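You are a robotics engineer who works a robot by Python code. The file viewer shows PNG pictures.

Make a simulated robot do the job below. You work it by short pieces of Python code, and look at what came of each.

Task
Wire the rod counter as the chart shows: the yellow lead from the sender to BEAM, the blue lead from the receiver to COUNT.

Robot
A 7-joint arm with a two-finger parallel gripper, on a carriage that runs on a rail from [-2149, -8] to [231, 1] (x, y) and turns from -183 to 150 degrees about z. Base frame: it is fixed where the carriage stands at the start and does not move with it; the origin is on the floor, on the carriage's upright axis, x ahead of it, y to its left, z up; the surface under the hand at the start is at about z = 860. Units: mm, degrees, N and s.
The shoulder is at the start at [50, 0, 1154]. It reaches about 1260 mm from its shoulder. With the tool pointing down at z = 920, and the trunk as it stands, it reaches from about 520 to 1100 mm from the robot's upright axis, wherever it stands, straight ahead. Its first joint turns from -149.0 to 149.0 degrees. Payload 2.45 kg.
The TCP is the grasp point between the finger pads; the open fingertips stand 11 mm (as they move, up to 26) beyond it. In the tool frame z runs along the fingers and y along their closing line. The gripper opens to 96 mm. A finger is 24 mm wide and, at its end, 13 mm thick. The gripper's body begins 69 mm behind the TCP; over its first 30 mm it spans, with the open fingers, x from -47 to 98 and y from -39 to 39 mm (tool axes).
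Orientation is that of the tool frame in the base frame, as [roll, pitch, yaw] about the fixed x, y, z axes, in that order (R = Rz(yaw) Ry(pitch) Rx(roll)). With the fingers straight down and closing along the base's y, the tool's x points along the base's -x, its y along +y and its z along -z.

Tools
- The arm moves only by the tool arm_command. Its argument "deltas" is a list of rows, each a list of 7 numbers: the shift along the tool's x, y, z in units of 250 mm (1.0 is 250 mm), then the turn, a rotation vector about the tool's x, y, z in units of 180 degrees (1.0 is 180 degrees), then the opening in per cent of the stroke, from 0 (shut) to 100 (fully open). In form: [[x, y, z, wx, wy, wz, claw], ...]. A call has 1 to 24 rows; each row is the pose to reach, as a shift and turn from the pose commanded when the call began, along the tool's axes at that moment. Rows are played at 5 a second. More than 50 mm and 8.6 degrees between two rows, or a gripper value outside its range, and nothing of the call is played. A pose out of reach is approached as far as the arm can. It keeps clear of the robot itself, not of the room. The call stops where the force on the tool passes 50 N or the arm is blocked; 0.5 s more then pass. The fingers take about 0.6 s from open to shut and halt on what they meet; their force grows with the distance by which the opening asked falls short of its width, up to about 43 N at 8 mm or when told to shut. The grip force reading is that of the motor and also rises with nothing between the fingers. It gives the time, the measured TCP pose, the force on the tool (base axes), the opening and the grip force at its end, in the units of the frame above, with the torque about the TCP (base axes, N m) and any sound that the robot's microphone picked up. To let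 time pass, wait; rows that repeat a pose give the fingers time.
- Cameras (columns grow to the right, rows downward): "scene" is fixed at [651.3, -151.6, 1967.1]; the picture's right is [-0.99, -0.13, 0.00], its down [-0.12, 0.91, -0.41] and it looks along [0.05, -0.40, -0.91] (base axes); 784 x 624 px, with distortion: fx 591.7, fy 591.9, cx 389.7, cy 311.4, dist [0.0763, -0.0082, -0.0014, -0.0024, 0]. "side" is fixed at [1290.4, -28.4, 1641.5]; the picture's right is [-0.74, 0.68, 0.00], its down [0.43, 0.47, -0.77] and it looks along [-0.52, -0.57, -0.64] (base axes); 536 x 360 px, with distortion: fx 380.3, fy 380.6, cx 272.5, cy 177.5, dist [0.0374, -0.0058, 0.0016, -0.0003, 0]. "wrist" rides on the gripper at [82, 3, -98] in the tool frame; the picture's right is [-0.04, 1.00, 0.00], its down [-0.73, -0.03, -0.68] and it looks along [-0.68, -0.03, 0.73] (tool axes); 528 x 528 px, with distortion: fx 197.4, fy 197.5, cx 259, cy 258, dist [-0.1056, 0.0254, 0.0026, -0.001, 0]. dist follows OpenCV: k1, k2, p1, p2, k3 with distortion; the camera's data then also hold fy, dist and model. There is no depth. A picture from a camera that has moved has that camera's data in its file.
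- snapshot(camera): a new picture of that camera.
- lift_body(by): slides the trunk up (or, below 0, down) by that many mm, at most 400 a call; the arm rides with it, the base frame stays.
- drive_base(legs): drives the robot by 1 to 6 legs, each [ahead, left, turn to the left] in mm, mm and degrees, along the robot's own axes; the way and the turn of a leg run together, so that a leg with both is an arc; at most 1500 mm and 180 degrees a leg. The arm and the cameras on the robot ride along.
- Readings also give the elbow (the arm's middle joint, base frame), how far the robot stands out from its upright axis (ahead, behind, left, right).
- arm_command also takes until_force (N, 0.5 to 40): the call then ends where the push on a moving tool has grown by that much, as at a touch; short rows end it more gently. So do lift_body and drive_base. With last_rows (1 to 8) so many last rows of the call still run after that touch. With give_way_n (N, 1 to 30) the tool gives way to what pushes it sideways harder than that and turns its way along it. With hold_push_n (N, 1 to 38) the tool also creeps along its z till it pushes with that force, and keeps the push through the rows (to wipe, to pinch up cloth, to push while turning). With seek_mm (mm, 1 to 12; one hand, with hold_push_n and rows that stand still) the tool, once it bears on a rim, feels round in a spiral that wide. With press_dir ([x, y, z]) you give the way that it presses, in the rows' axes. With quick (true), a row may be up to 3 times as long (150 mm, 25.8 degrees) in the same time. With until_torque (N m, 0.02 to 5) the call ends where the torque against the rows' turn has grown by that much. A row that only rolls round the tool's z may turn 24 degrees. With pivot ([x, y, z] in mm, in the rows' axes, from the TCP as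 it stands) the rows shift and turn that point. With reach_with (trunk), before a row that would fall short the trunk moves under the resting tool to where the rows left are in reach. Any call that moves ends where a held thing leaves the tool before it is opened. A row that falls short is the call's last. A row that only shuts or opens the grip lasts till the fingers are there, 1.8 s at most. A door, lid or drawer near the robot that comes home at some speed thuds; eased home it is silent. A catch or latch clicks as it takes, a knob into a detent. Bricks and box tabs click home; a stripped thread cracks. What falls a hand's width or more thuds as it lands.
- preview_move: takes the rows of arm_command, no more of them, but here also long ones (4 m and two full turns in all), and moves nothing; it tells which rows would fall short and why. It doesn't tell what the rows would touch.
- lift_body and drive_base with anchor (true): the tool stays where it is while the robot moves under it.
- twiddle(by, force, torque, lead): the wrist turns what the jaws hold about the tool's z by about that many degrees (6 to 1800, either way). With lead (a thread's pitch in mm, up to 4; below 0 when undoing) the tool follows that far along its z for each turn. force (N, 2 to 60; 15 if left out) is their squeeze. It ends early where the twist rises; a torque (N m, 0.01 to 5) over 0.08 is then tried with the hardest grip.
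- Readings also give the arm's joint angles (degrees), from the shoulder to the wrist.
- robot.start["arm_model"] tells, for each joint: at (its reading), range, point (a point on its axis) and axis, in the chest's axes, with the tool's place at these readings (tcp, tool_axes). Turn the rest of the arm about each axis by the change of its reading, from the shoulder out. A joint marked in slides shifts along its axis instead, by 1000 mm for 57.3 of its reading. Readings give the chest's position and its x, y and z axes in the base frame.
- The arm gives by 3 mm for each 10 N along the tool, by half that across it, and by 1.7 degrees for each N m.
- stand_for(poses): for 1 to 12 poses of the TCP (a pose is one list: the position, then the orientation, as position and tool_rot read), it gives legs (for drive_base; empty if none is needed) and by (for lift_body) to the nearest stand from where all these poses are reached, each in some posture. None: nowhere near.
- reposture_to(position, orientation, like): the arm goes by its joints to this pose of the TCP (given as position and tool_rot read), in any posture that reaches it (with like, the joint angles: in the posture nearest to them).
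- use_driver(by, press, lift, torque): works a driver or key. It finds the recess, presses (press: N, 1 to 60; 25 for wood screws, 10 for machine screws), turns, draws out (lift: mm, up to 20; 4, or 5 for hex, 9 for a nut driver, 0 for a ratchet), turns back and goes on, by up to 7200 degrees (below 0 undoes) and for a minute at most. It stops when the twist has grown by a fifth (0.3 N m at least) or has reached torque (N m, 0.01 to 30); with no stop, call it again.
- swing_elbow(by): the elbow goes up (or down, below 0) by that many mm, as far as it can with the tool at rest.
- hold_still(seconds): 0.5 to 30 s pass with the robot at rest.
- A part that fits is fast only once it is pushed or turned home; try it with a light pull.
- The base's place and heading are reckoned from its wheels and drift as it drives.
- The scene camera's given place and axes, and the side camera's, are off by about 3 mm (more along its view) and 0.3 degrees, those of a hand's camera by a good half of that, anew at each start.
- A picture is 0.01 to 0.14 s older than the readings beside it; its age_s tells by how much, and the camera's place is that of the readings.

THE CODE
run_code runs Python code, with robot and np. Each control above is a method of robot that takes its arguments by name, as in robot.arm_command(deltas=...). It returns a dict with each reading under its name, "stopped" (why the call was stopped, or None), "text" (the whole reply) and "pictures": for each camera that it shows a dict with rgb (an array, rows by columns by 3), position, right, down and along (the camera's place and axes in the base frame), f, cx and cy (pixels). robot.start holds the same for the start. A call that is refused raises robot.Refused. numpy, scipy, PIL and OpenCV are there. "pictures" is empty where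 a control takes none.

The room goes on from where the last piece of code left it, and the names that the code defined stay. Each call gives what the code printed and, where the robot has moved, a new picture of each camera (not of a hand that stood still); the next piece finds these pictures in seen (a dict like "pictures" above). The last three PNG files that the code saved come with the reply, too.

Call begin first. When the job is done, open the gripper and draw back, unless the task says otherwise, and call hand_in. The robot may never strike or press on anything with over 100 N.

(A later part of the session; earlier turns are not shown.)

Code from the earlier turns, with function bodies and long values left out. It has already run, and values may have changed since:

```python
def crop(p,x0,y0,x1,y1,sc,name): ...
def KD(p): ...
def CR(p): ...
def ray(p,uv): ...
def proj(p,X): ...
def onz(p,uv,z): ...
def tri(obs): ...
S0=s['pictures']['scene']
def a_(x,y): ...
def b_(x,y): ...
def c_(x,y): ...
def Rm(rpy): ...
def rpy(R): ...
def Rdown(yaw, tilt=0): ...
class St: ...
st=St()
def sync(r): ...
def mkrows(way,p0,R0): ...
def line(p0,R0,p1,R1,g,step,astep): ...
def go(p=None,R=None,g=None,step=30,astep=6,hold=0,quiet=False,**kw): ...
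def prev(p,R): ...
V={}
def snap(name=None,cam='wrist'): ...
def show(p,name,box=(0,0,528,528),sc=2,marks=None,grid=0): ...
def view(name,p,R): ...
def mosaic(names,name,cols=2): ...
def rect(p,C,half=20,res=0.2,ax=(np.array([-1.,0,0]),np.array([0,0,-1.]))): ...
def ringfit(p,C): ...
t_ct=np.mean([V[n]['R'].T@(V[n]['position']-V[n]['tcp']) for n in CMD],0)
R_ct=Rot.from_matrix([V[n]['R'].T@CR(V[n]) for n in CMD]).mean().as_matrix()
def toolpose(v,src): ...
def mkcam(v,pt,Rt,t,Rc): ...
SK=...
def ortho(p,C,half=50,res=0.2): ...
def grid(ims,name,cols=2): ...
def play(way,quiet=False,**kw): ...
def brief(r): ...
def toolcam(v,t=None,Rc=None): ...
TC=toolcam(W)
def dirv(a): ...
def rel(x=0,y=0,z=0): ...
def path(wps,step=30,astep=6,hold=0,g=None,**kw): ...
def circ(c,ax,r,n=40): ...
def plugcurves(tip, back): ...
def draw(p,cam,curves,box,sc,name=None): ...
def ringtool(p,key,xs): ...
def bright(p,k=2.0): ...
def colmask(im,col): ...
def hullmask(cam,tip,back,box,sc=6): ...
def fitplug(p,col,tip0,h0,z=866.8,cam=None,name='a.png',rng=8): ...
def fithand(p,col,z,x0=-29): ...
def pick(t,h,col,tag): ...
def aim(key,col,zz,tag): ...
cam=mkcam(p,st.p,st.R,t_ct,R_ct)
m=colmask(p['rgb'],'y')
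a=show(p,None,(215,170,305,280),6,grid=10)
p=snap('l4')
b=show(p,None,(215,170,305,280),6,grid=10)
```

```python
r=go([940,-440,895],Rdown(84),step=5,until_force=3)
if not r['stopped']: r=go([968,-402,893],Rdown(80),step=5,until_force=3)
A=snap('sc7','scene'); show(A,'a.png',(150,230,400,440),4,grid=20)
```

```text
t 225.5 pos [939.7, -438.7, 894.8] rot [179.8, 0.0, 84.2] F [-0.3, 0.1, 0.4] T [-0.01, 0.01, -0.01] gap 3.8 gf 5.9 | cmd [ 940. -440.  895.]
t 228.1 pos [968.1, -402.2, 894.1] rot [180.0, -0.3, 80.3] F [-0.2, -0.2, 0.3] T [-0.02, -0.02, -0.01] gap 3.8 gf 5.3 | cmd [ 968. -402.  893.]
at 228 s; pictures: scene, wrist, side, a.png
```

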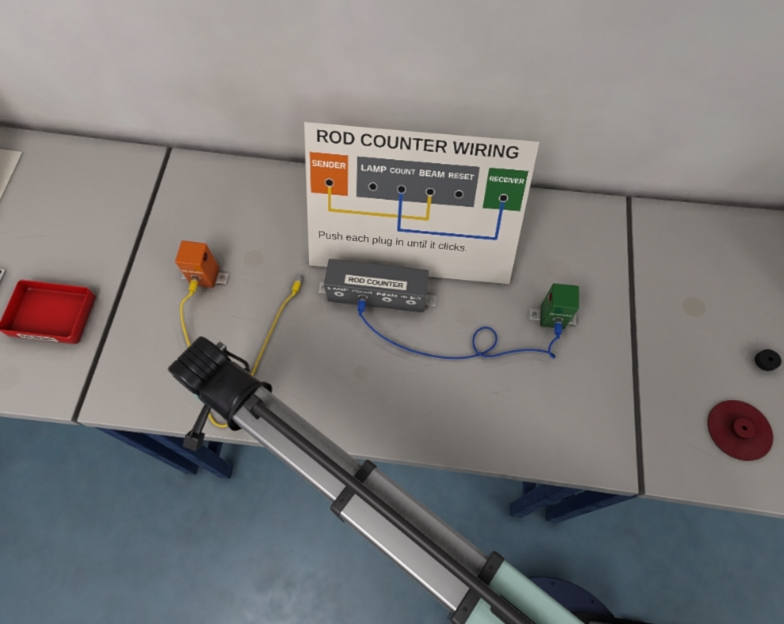

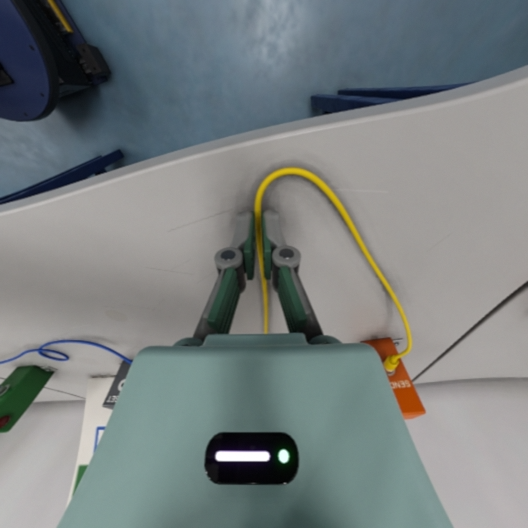

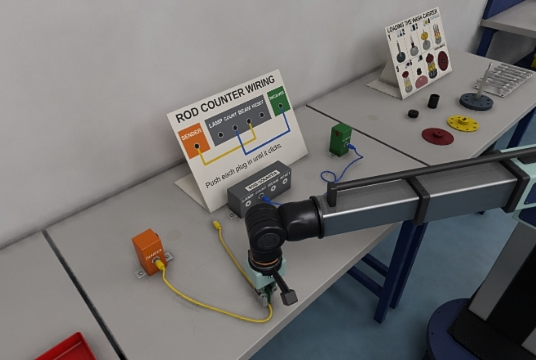

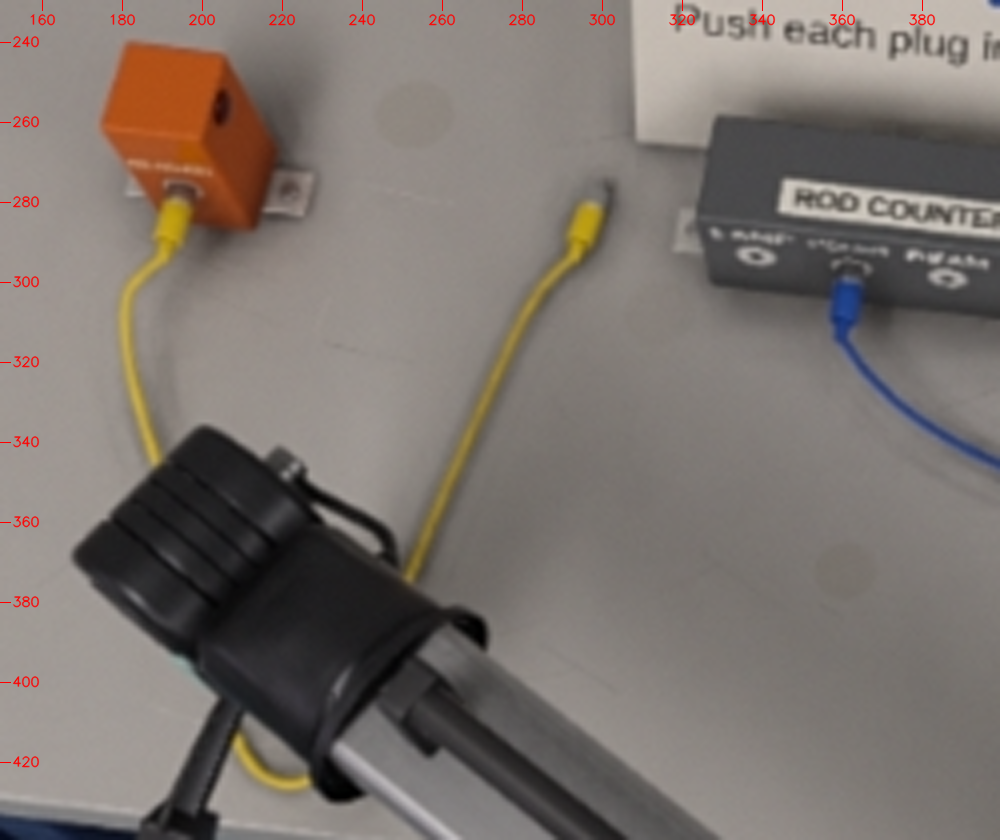

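```python
r=go([950,-398,889],Rdown(88),step=4,until_force=3)
go([950,-398,887.8],hold=1,quiet=True)
go(g=14,hold=3)
go(st.p+[0,0,40],step=10,quiet=True)
go([920,-620,940],Rdown(78),g=27,step=25,hold=2)
p=snap('m0'); show(p,'a.png')
```

```text
t 229.6 pos [950.7, -398.1, 889.0] rot [179.9, -0.2, 88.1] F [-0.5, -0.1, -0.7] T [0.01, 0.01, -0.03] gap 3.8 gf 5.8 | cmd [ 950. -398.  889.]
t 231.3 pos [950.8, -397.7, 889.2] rot [179.9, -0.2, 88.1] F [-0.2, -0.4, -0.3] T [0.02, 0.01, -0.01] gap 13.1 gf 0.0 | cmd [ 950.  -398.   887.8]
   | mean force: [0.12, 0.02, 0.01]
t 234.9 pos [919.0, -620.2, 940.1] rot [179.9, -0.2, 78.3] F [-0.2, 0.5, -0.4] T [0.05, -0.02, 0.04] gap 26.0 gf 0.0 | cmd [ 920. -620.  940.]
   | mean force: [-0.2, -1.01, -0.06]
at 235 s; pictures: scene, wrist, side, a.png
```

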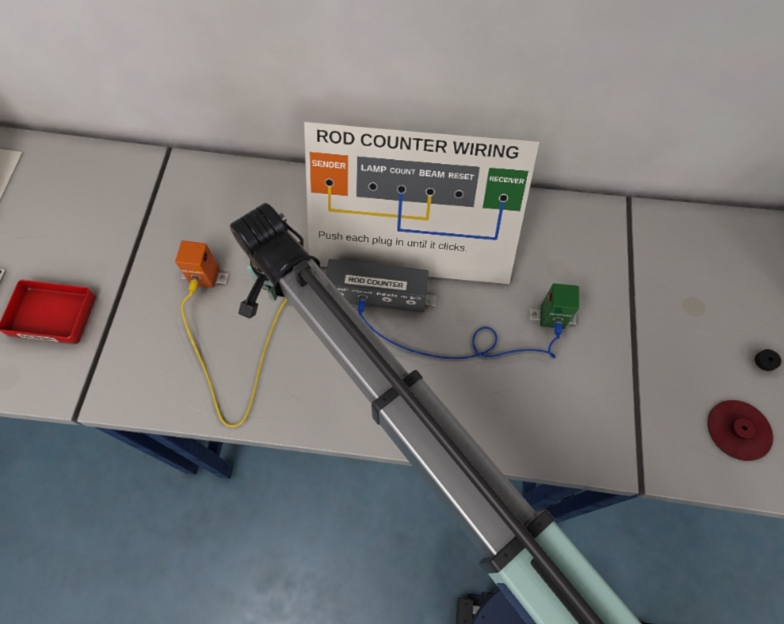

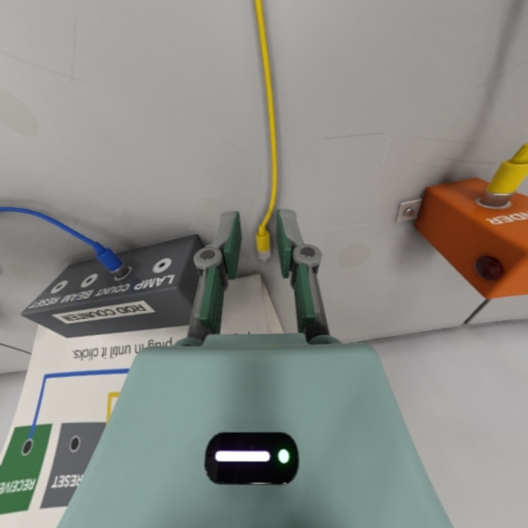

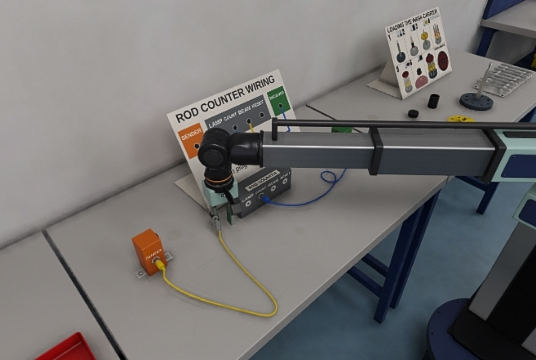

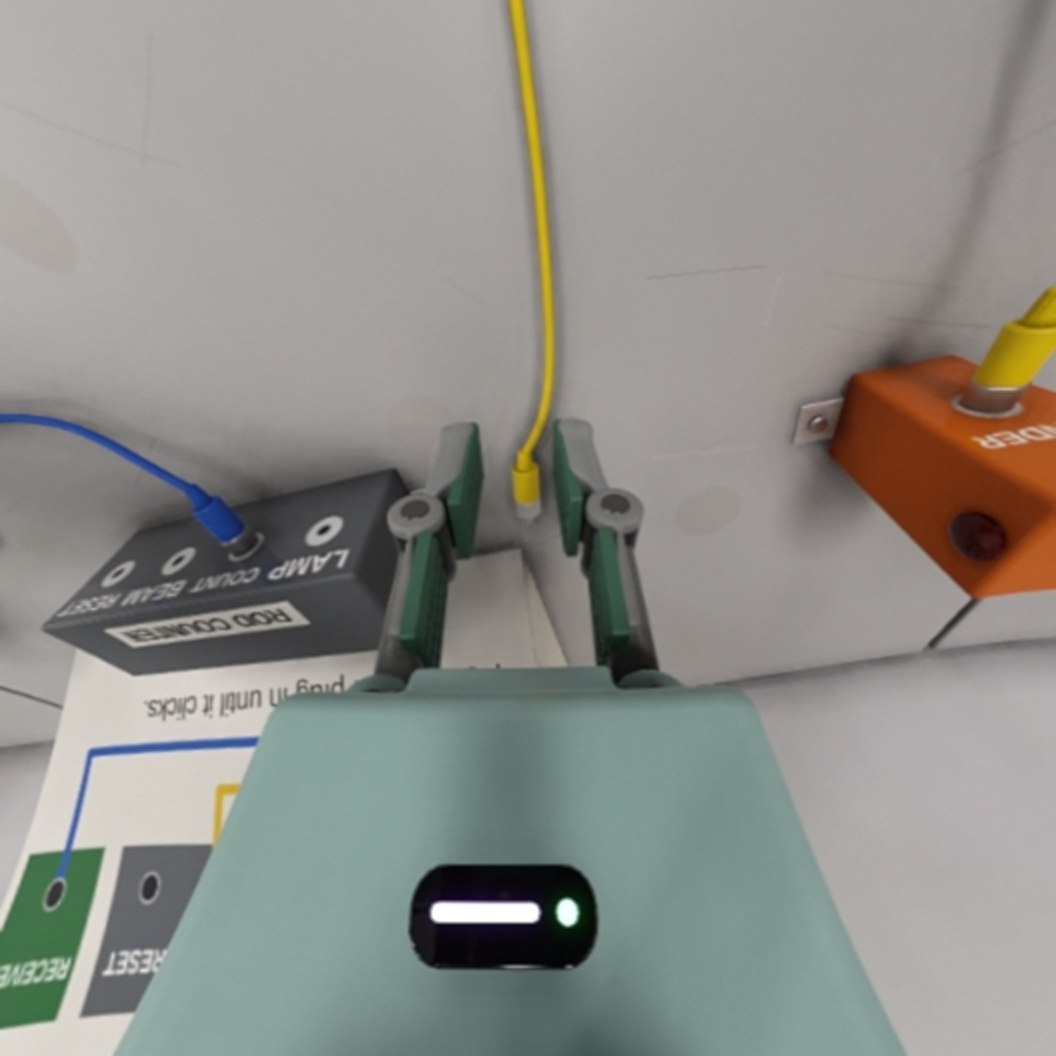

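```python
t,h,a=fitplug(V['m0'],'y',onz(V['m0'],(264,261),867),258,name=None,rng=4); print(t,h)
G=t-15*dirv(h)
go([G[0],G[1],915],Rdown(h+180),step=10,hold=3)
p=snap('m1')
t,h,b=fitplug(p,'y',t,h,name=None,rng=3); print(t,h); grid([a,b],'a.png')
```

```text
[ 905.02 -696.26  866.8 ] 257.7672474380408
t 237.0 pos [908.2, -682.4, 913.7] rot [180.0, 0.0, 77.9] F [-0.1, -0.2, 0.6] T [0.04, 0.0, 0.03] gap 26.0 gf 0.0 | cmd [ 908.19 -681.6   915.  ]
   | mean force: [0.12, -0.12, -0.1]
[ 906.83 -695.66  866.8 ] 259.19579210086545
at 237 s; pictures: scene, wrist, side, a.png
```

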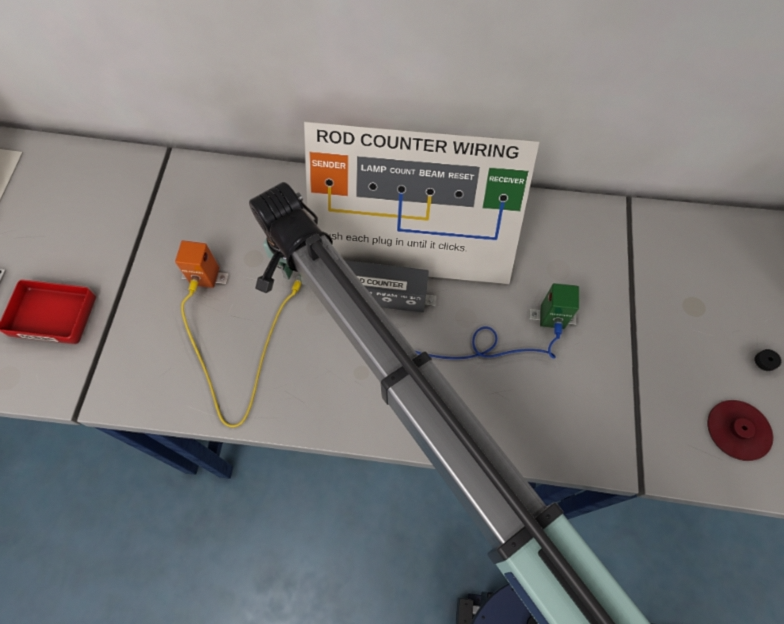

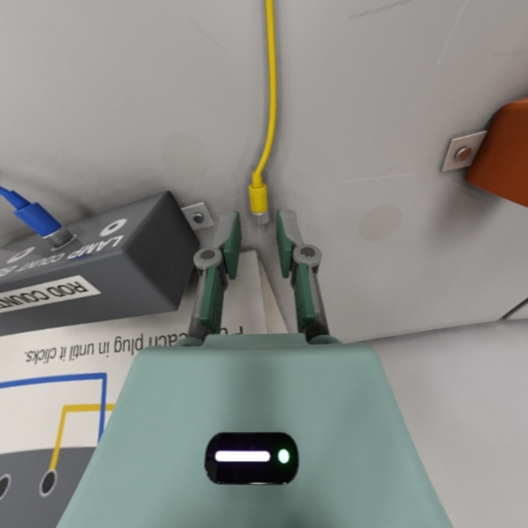

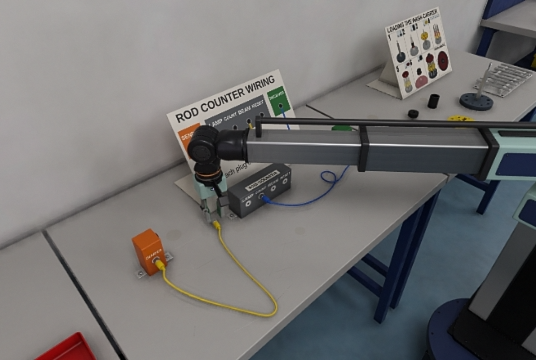

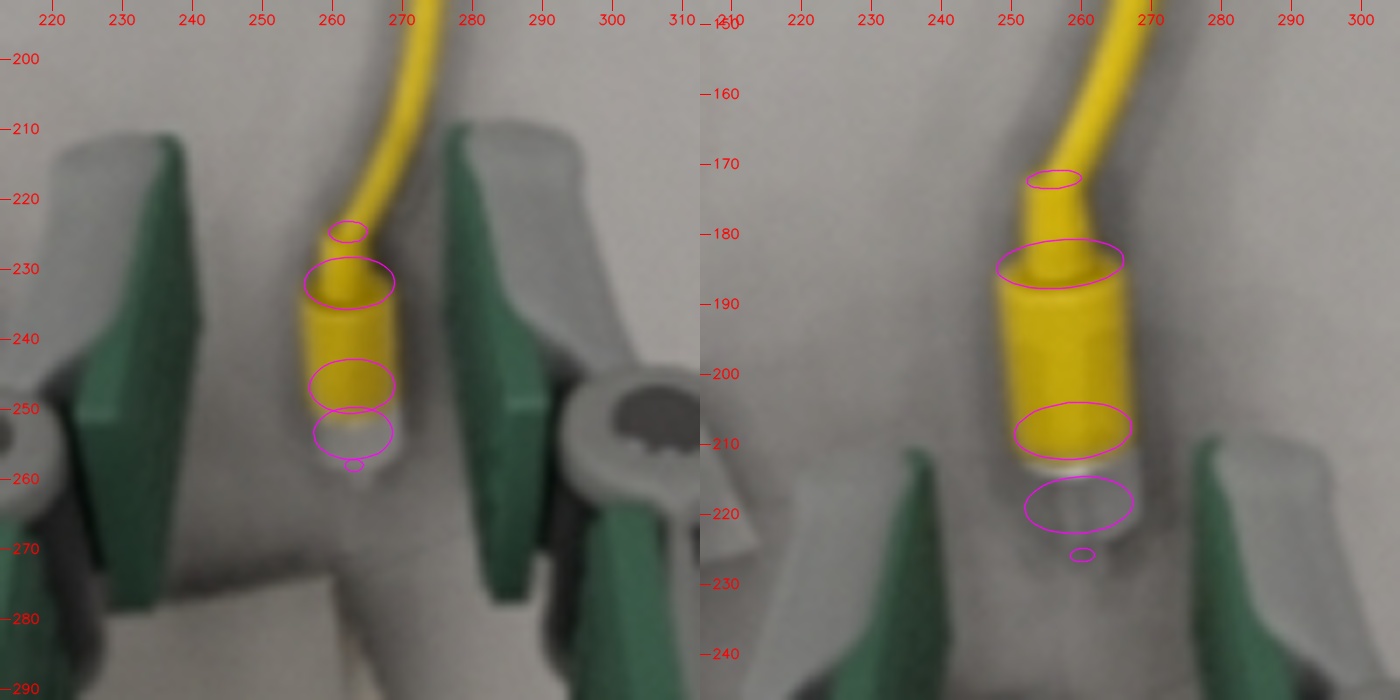

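```python
H=pick(t,h+0.8,'y','n')
```

```text
t 238.3 pos [912.5, -667.6, 901.8] rot [179.9, 0.1, 80.3] F [0.4, 0.3, -0.2] T [0.01, 0.02, 0.01] gap 26.0 gf 0.0 | cmd [ 911.61 -668.58  903.  ]
   | mean force: [0.05, -0.26, -0.21]
body centre in tool [-1.92 -0.94 36.2 ] heading 259.99579210086546 259.0326800593808
t 241.6 pos [912.0, -669.8, 889.1] rot [179.9, -0.2, 79.7] F [-0.5, 0.2, -1.2] T [0.02, 0.0, -0.03] gap 26.0 gf 0.1 | cmd [ 910.26 -670.8   887.8 ]
   | mean force: [-0.06, -0.59, -0.49]
t 243.2 pos [912.0, -669.7, 889.2] rot [179.9, -0.2, 79.7] F [-0.4, 0.1, 0.3] T [0.0, 0.01, 0.01] gap 15.0 gf 43.0 | cmd [ 910.26 -670.8   887.8 ]
   | mean force: [-0.03, -0.05, 0.16]
t 244.7 pos [910.5, -670.6, 907.7] rot [-180.0, -0.2, 79.7] F [-0.7, -1.2, -0.4] T [-0.03, 0.0, 0.0] gap 15.0 gf 43.4 | cmd [ 910.26 -670.8   907.8 ]
   | mean force: [0.21, 0.06, -0.24]
in hand [-28.3   -0.26] 21.900000000000205
at 245 s; pictures: scene, wrist, side, a.png
```

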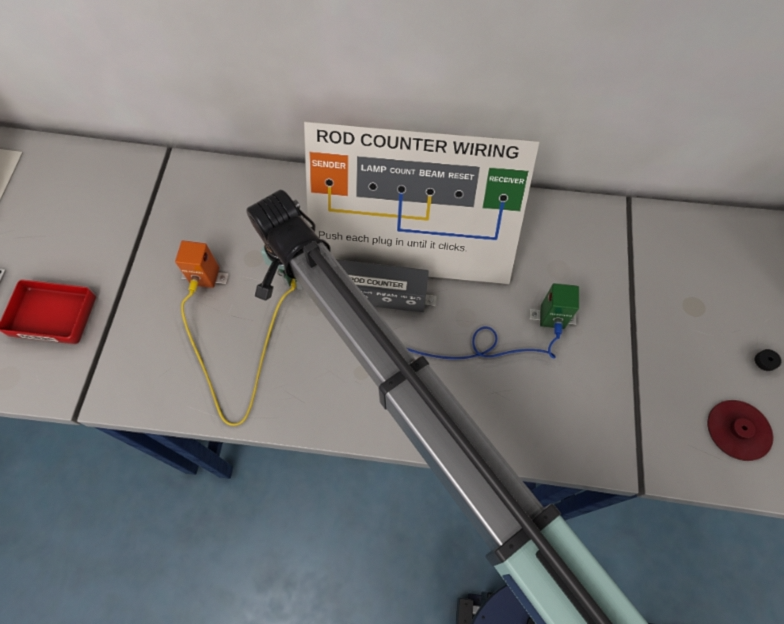

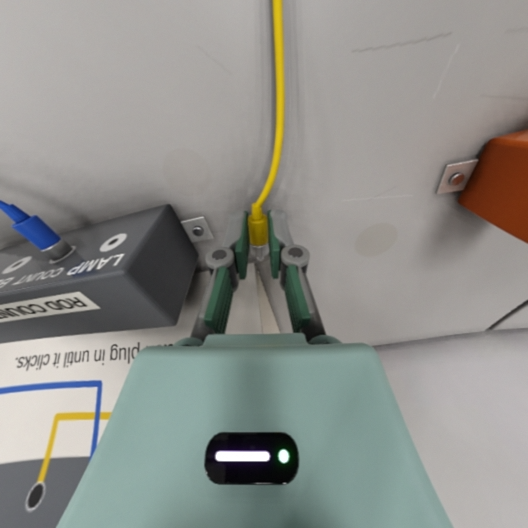

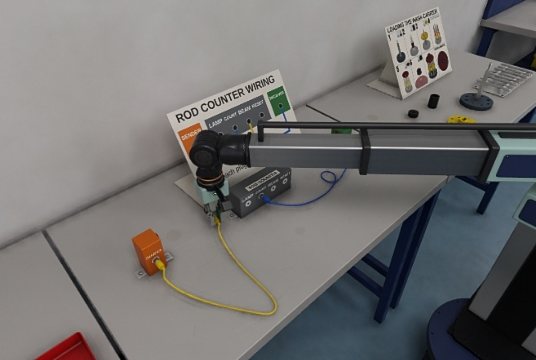

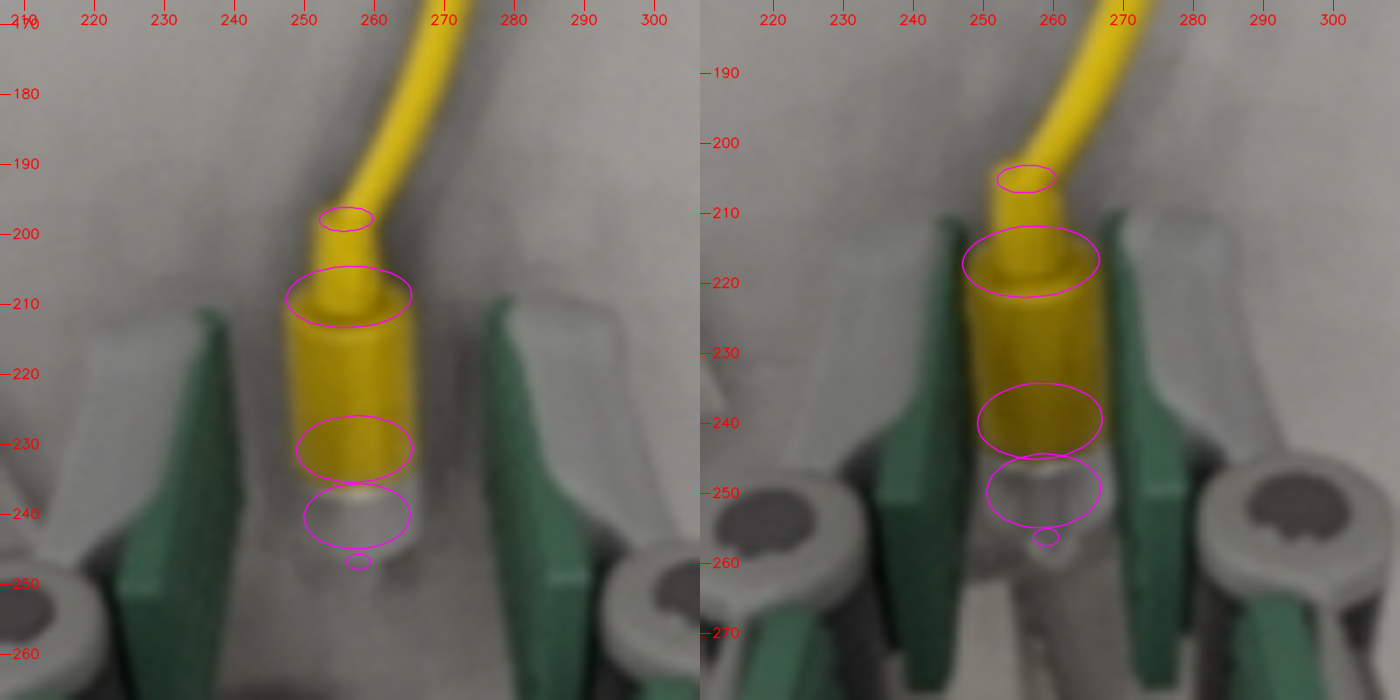

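```python
r=path([([905,-655,985],Rdown(80)),([810,-605,980],Rdown(75)),([735,-597,960],Rdown(82))],step=5,astep=3,until_force=4)
if not r['stopped']:
    r=path([([719.5,-598,945],Rdown(89.9)),([719.5,-599,926],Rdown(89.9))],step=4,astep=3,until_force=4,hold=3)
q=aim('beam','y',21.6,'n1')
```

```text
t 257.1 pos [735.1, -597.6, 959.1] rot [179.9, -0.2, 82.1] F [0.2, 0.8, -1.0] T [0.0, -0.01, 0.01] gap 15.0 gf 42.5 | cmd [ 735. -597.  960.]
t 260.1 pos [721.1, -599.5, 924.4] rot [179.9, -0.2, 89.9] F [0.2, 0.1, -0.1] T [0.0, 0.01, -0.02] gap 15.0 gf 43.3 | cmd [ 719.5 -599.   926. ]
   | mean force: [0.22, -0.12, -0.33]
plug [-28.23  -0.09]
[ 720.24 -647.8   904.2 ] [259.93 274.55] 9.769543576350976 0.0997082327432466
ring in tool [-48.55  -0.24  20.75]
at 260 s; pictures: scene, wrist, side, a.png
```

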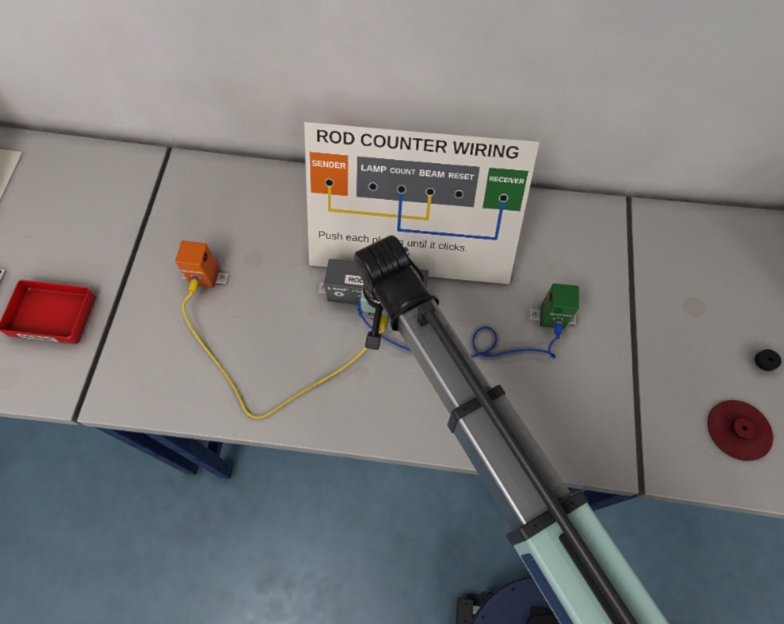

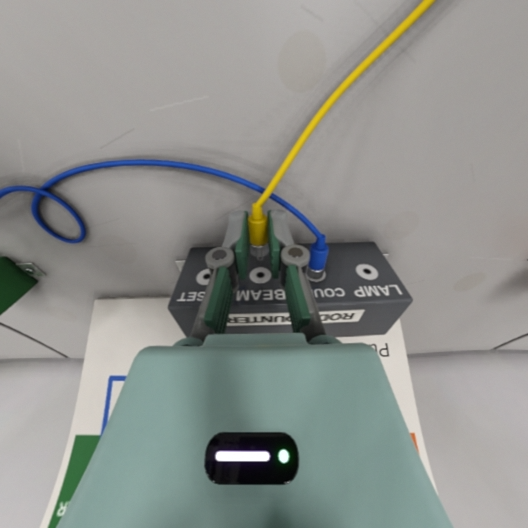

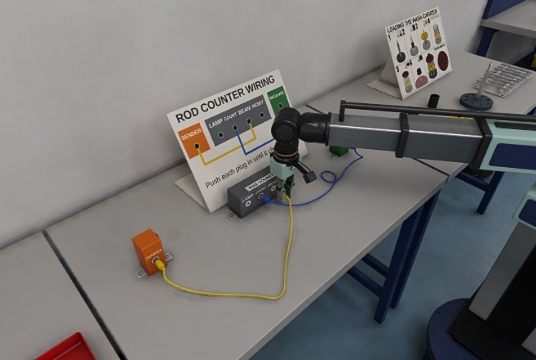

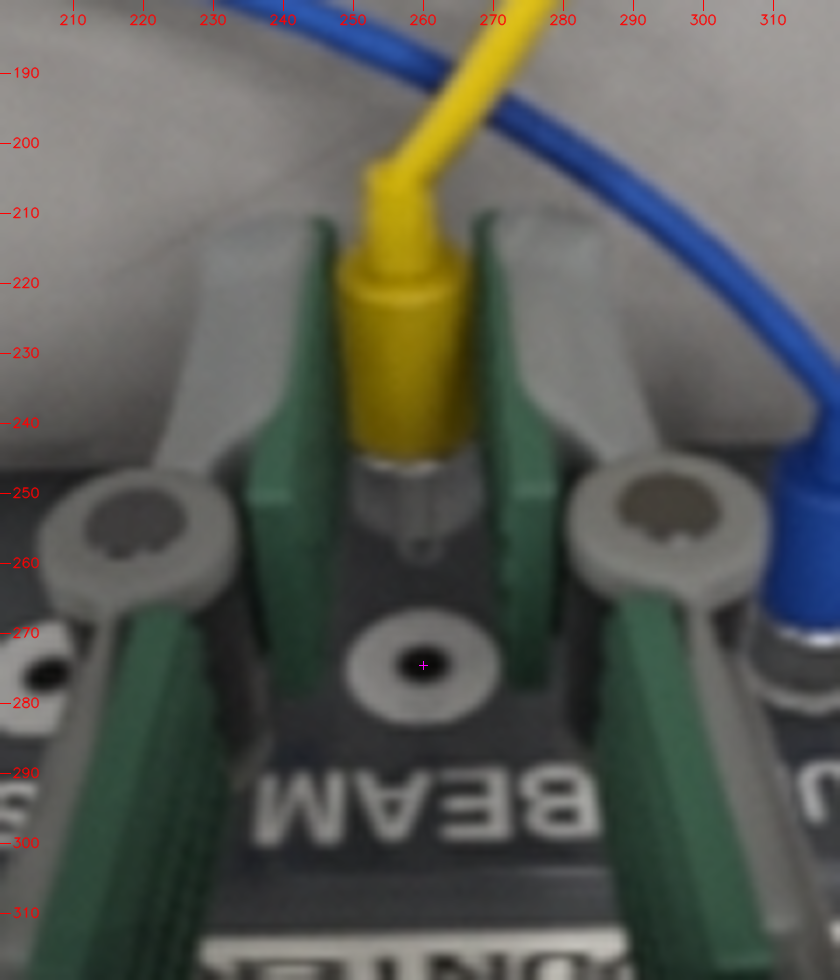

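```python
go([719.3,-613,926.5],step=3,hold=3)
p=snap('n2'); xs=SK['beam'][1]-st.p[1]; print(xs,proj(TC,[[xs,0,21.6]]))
show(bright(p,1.5),'a.png',(230,220,290,290),12,grid=10,marks=proj(TC,[[x,0,21.6] for x in (-29,xs)]))
```

```text
t 261.8 pos [719.7, -612.1, 927.0] rot [179.9, -0.2, 89.9] F [-0.1, -0.1, -1.6] T [-0.01, 0.0, 0.0] gap 15.0 gf 43.3 | cmd [ 719.3 -613.   926.5]
   | mean force: [-0.02, -0.23, -0.15]
-34.799999999999955 [[259.61 262.78]]
at 262 s; pictures: scene, wrist, side, a.png
```

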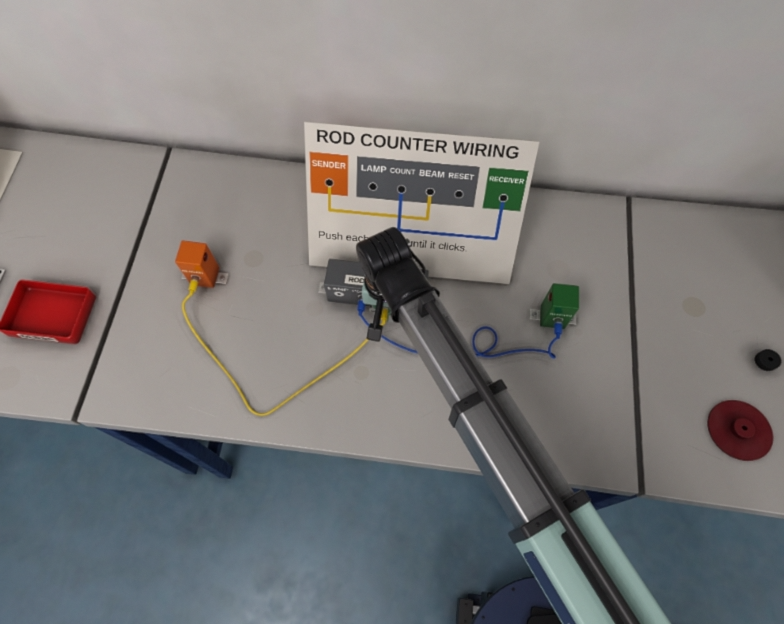

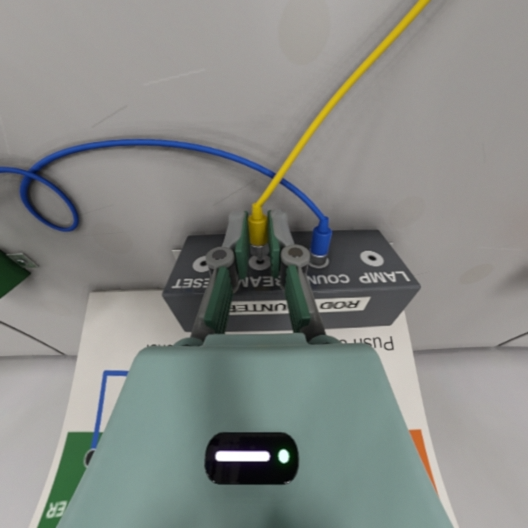

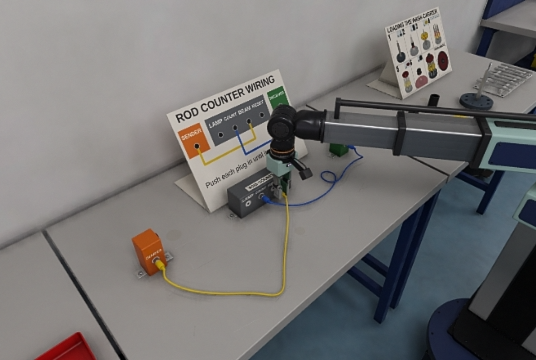

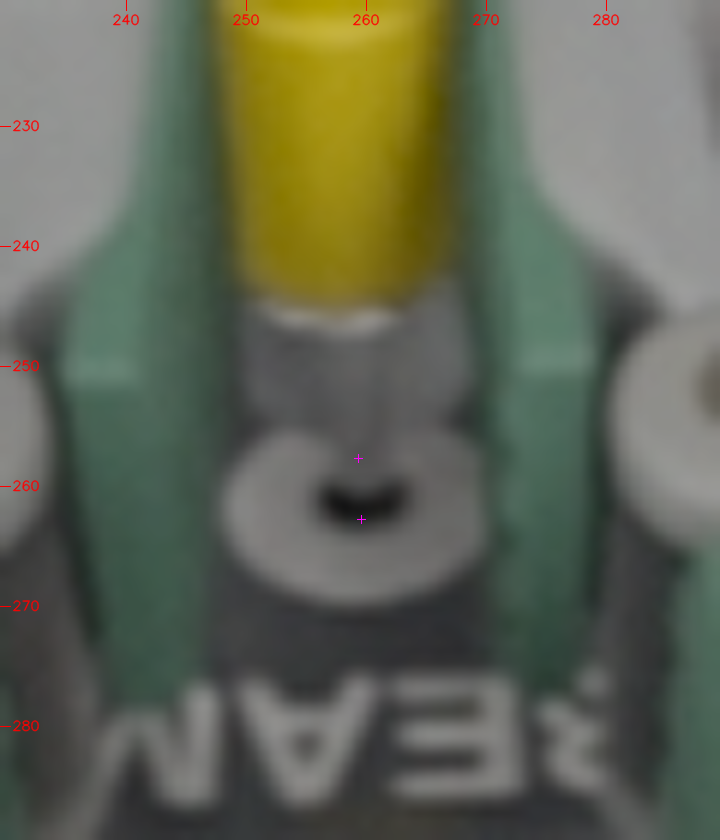

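```python
go([719.4,-614.5,925.4],step=1,hold=3)
p=snap('n3'); a=show(bright(p,1.5),None,(230,220,290,290),9,grid=10)
r=go([719.4,-628.8,925.4],step=0.6,until_force=15)
r=robot.hold_still(seconds=0.6);brief(r);st.last=r
p=snap('n4'); b=show(bright(p,1.5),None,(230,220,290,290),9,grid=10); grid([a,b],'a.png')
```

```text
t 262.9 pos [719.8, -613.9, 925.7] rot [179.9, -0.2, 89.9] F [-0.5, 0.6, -0.4] T [0.01, 0.03, 0.01] gap 15.0 gf 43.3 | cmd [ 719.4 -614.5  925.4]
   | mean force: [0.19, -0.1, 0.01]
t 268.0 pos [719.3, -624.5, 923.6] rot [179.9, -0.9, 89.9] F [-1.5, 8.8, -1.7] T [0.21, 0.02, -0.01] gap 15.0 gf 42.9 | cmd [ 719.4 -628.8  925.4]
t 268.6 pos [719.2, -624.7, 923.6] rot [179.9, -1.0, 90.0] F [0.1, 8.1, -2.7] T [0.21, 0.03, -0.04] gap 15.0 gf 42.7 | cmd [ 719.4 -628.8  925.4]
   | mean force: [-0.91, 9.2, -2.71]
at 269 s; pictures: scene, wrist, side, a.png
```

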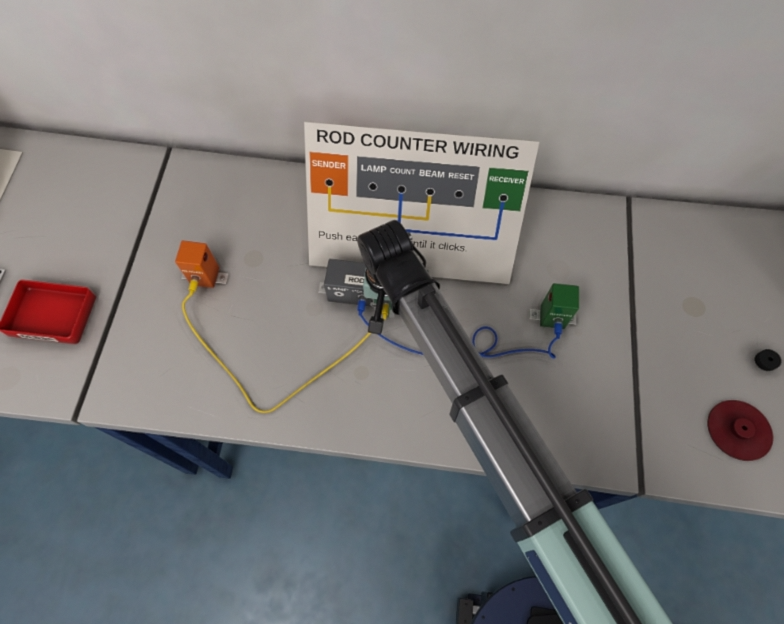

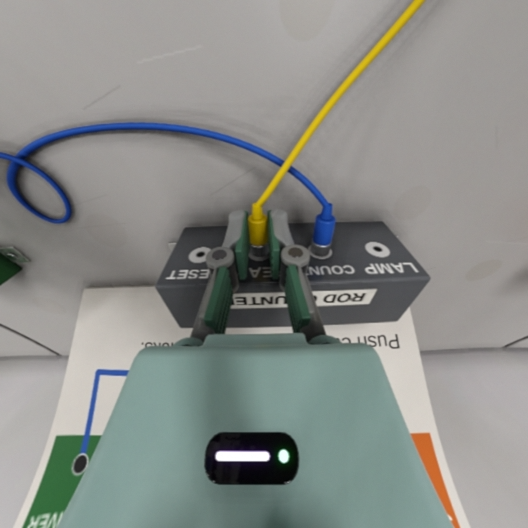

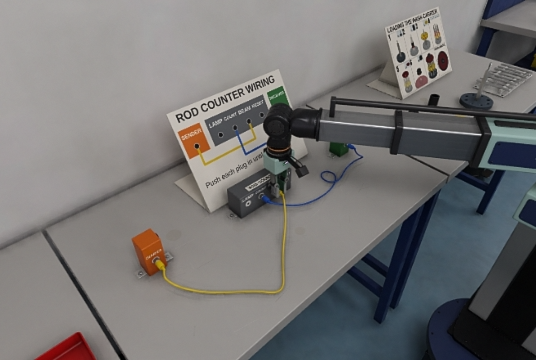

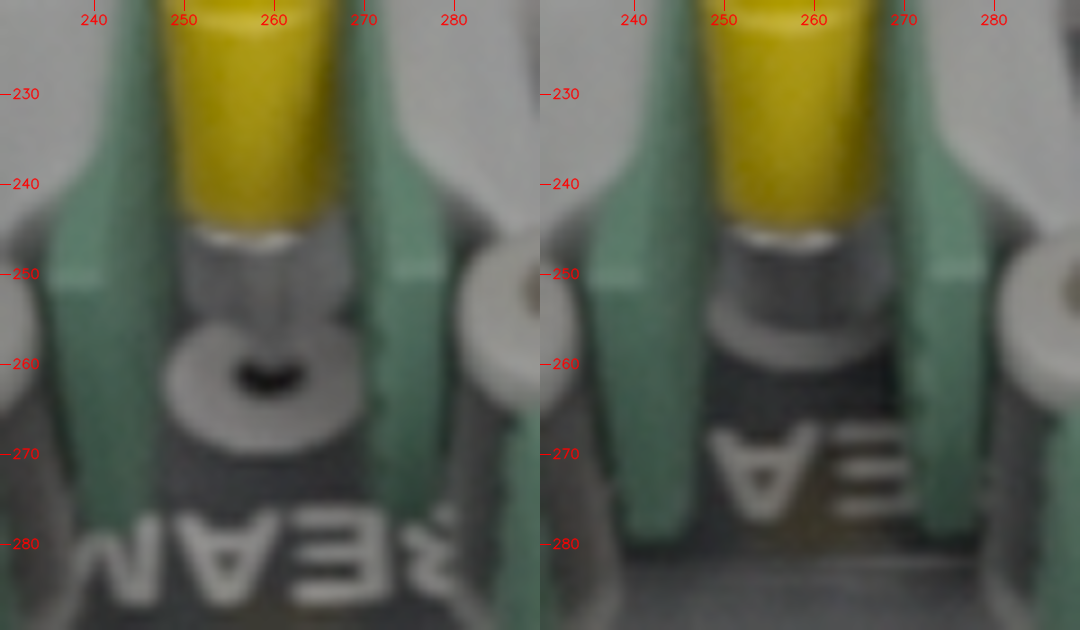

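```python
r=go([719.2,-632.5,924.7],step=0.4,until_force=10)
r=robot.hold_still(seconds=0.6);brief(r);st.last=r
p=snap('n5'); show(bright(p,1.5),'a.png',(230,220,290,290),9,grid=10)
```

```text
t 270.9 pos [719.2, -627.7, 926.3] rot [179.9, -1.0, 90.0] F [-1.0, 14.9, 2.1] T [0.3, 0.03, -0.1] gap 15.0 gf 42.6 | cmd [ 719.2 -632.5  924.7]
   | heard: snap
t 271.6 pos [719.3, -627.8, 926.4] rot [-179.9, -1.0, 90.0] F [-3.3, 13.9, 0.9] T [0.29, 0.03, -0.09] gap 15.0 gf 42.8 | cmd [ 719.2 -632.5  924.7]
   | mean force: [-2.47, 14.71, 1.8]
at 272 s; pictures: scene, wrist, side, a.png
```

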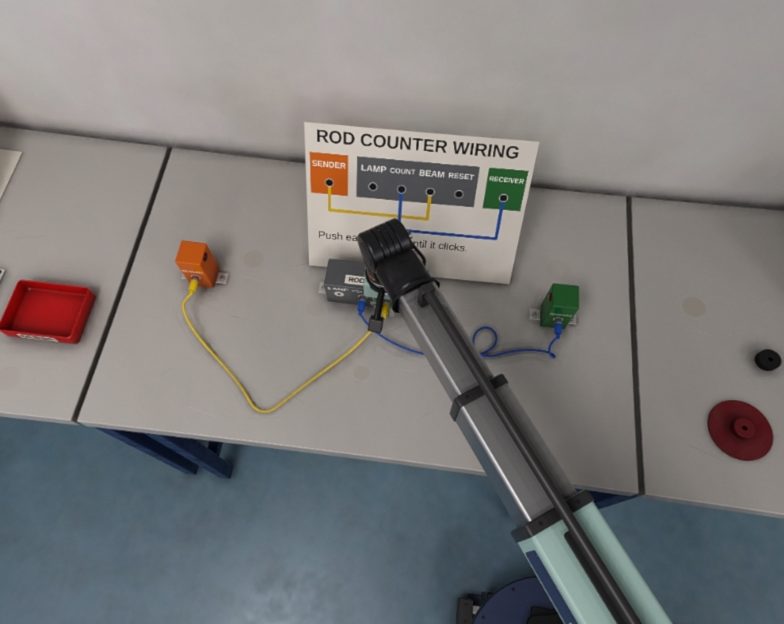

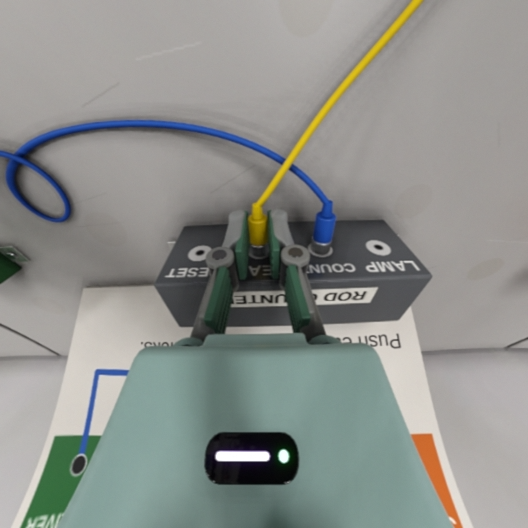

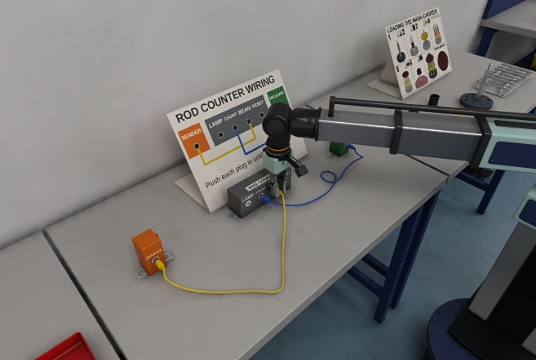

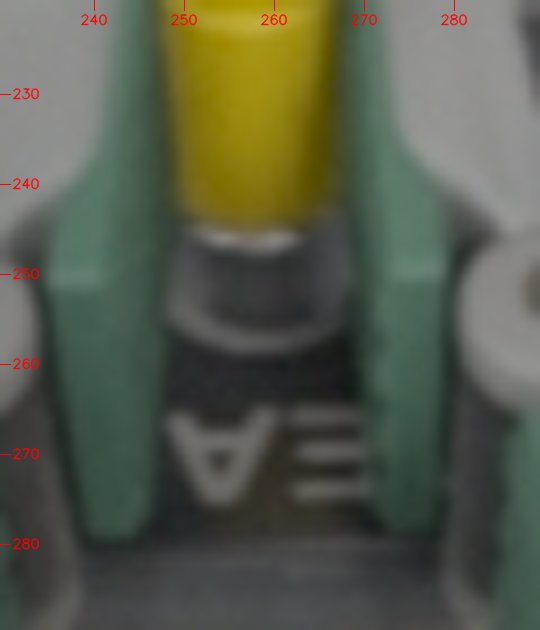

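```python
go([719.0,-626.5,925.0],step=1,hold=3)
go([719.0,-624.5,925.0],step=0.5,hold=4)
go([719.0,-628.5,925.0],step=1,hold=3)
go([719.0,-626.7,925.0],step=1,hold=1,quiet=True)
go(g=27,hold=3)
go(st.p+[0,0,30],step=6,hold=1,quiet=True)
go(st.p+[0,20,30],step=10,hold=1,quiet=True)
go([744,-620,985],g=100,step=10,hold=3)
p=snap('z0'); show(bright(p,1.3),'a.png',(180,160,340,280),6)
```

```text
t 273.6 pos [719.3, -627.5, 926.0] rot [180.0, -0.3, 89.8] F [-2.0, 1.6, 2.5] T [0.07, -0.01, -0.06] gap 15.0 gf 43.2 | cmd [ 719.  -626.5  925. ]
   | mean force: [-1.38, 2.62, 1.64]
t 275.3 pos [719.2, -627.3, 925.8] rot [179.8, 0.1, 89.9] F [0.0, -4.1, 2.5] T [-0.14, 0.0, -0.01] gap 15.0 gf 43.2 | cmd [ 719.  -624.5  925. ]
   | mean force: [0.73, -4.58, 2.31]
t 276.8 pos [719.3, -627.5, 926.2] rot [-180.0, -0.6, 89.8] F [-0.1, 5.3, 0.0] T [0.12, 0.05, -0.02] gap 15.0 gf 42.6 | cmd [ 719.  -628.5  925. ]
   | mean force: [-1.25, 5.72, -0.41]
t 278.9 pos [719.6, -627.5, 924.9] rot [180.0, 0.1, 89.9] F [-0.5, 0.0, 0.1] T [-0.01, -0.01, 0.02] gap 25.4 gf 0.0 | cmd [ 719.  -626.7  925. ]
   | mean force: [-0.09, 0.6, 0.04]
t 283.1 pos [744.0, -619.9, 985.6] rot [180.0, 0.1, 89.9] F [0.0, 0.0, -0.1] T [0.02, -0.03, -0.01] gap 95.7 gf 0.0 | cmd [ 744. -620.  985.]
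   | mean force: [-0.18, 0.18, -0.13]
at 283 s; pictures: scene, wrist, side, a.png
```

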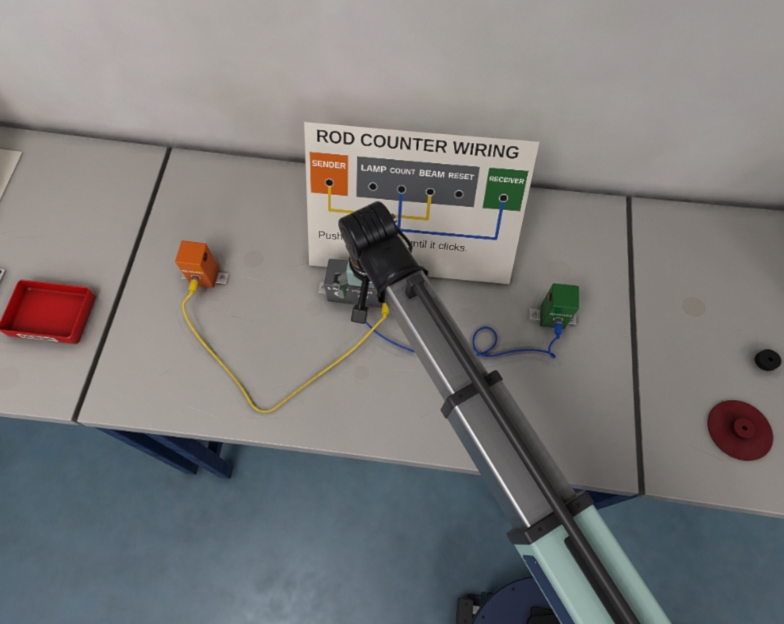

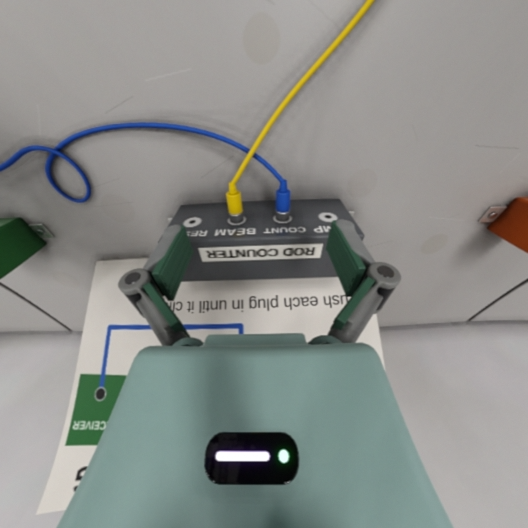

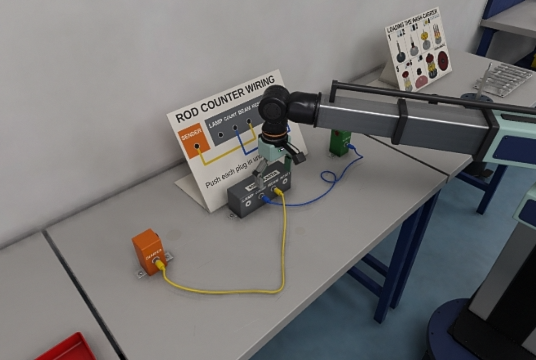

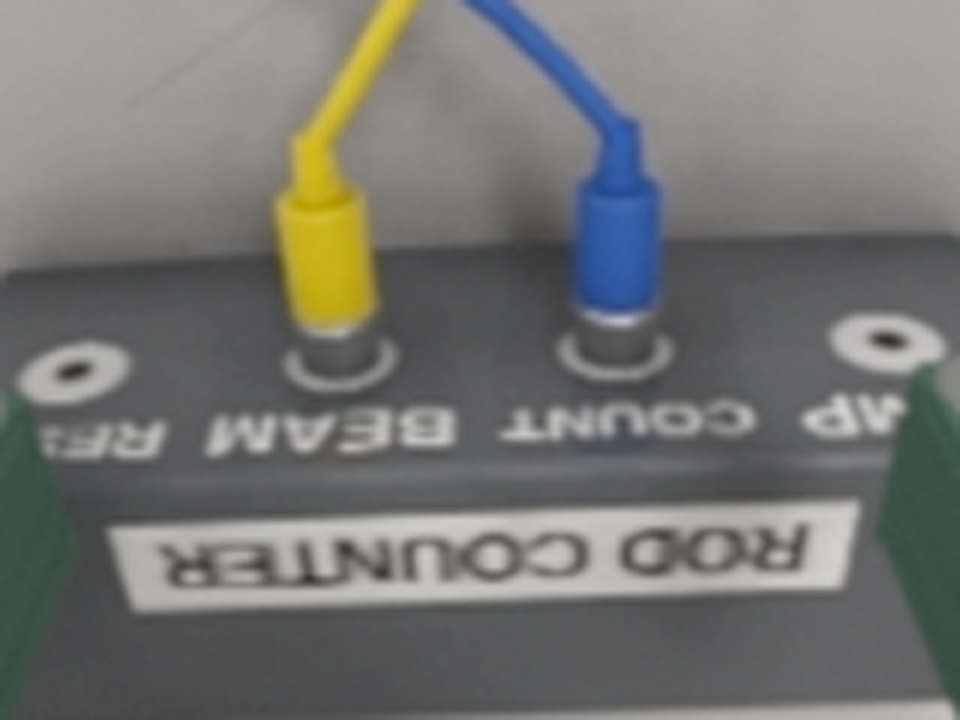

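```python
go([800,-580,1010],quiet=True)
go([1095,-590,1010],quiet=True)
view('z1',[1103,-610,1000],Rdown(90))
go([1050,-570,1020],quiet=True)
go([420,-580,1020],quiet=True)
view('z2',[385,-610,1000],Rdown(90))
grid([show(bright(V[n],1.3),None,(225,170,295,260),7) for n in('z1','z2')],'a.png')
go([330,-520,1150],hold=2)
r=robot.hold_still(seconds=5); brief(r)
E=snap('end','scene')
grid([show(S0,None,(140,110,620,440),2),show(E,None,(140,110,620,440),2)],'b.png',1)
```

```text
z1 [1105.6, -607.5, 997.3] [180.0, 0.1, 89.9]
z2 [384.9, -610.2, 996.8] [179.8, -0.1, 89.9]
t 296.2 pos [331.3, -520.8, 1148.1] rot [179.8, 0.1, 89.9] F [0.2, 0.1, 0.0] T [0.01, 0.02, -0.01] gap 95.7 gf 0.0 | cmd [ 330. -520. 1150.]
   | mean force: [-0.68, 0.83, 0.76]
t 301.2 pos [331.2, -521.0, 1148.0] rot [179.9, 0.1, 89.9] F [-0.2, -0.1, 0.5] T [0.0, 0.0, 0.03] gap 95.7 gf 0.1 | cmd [ 330. -520. 1150.]
   | mean force: [0.1, -0.03, -0.02]
at 301 s; pictures: scene, wrist, side, a.png, b.png
```

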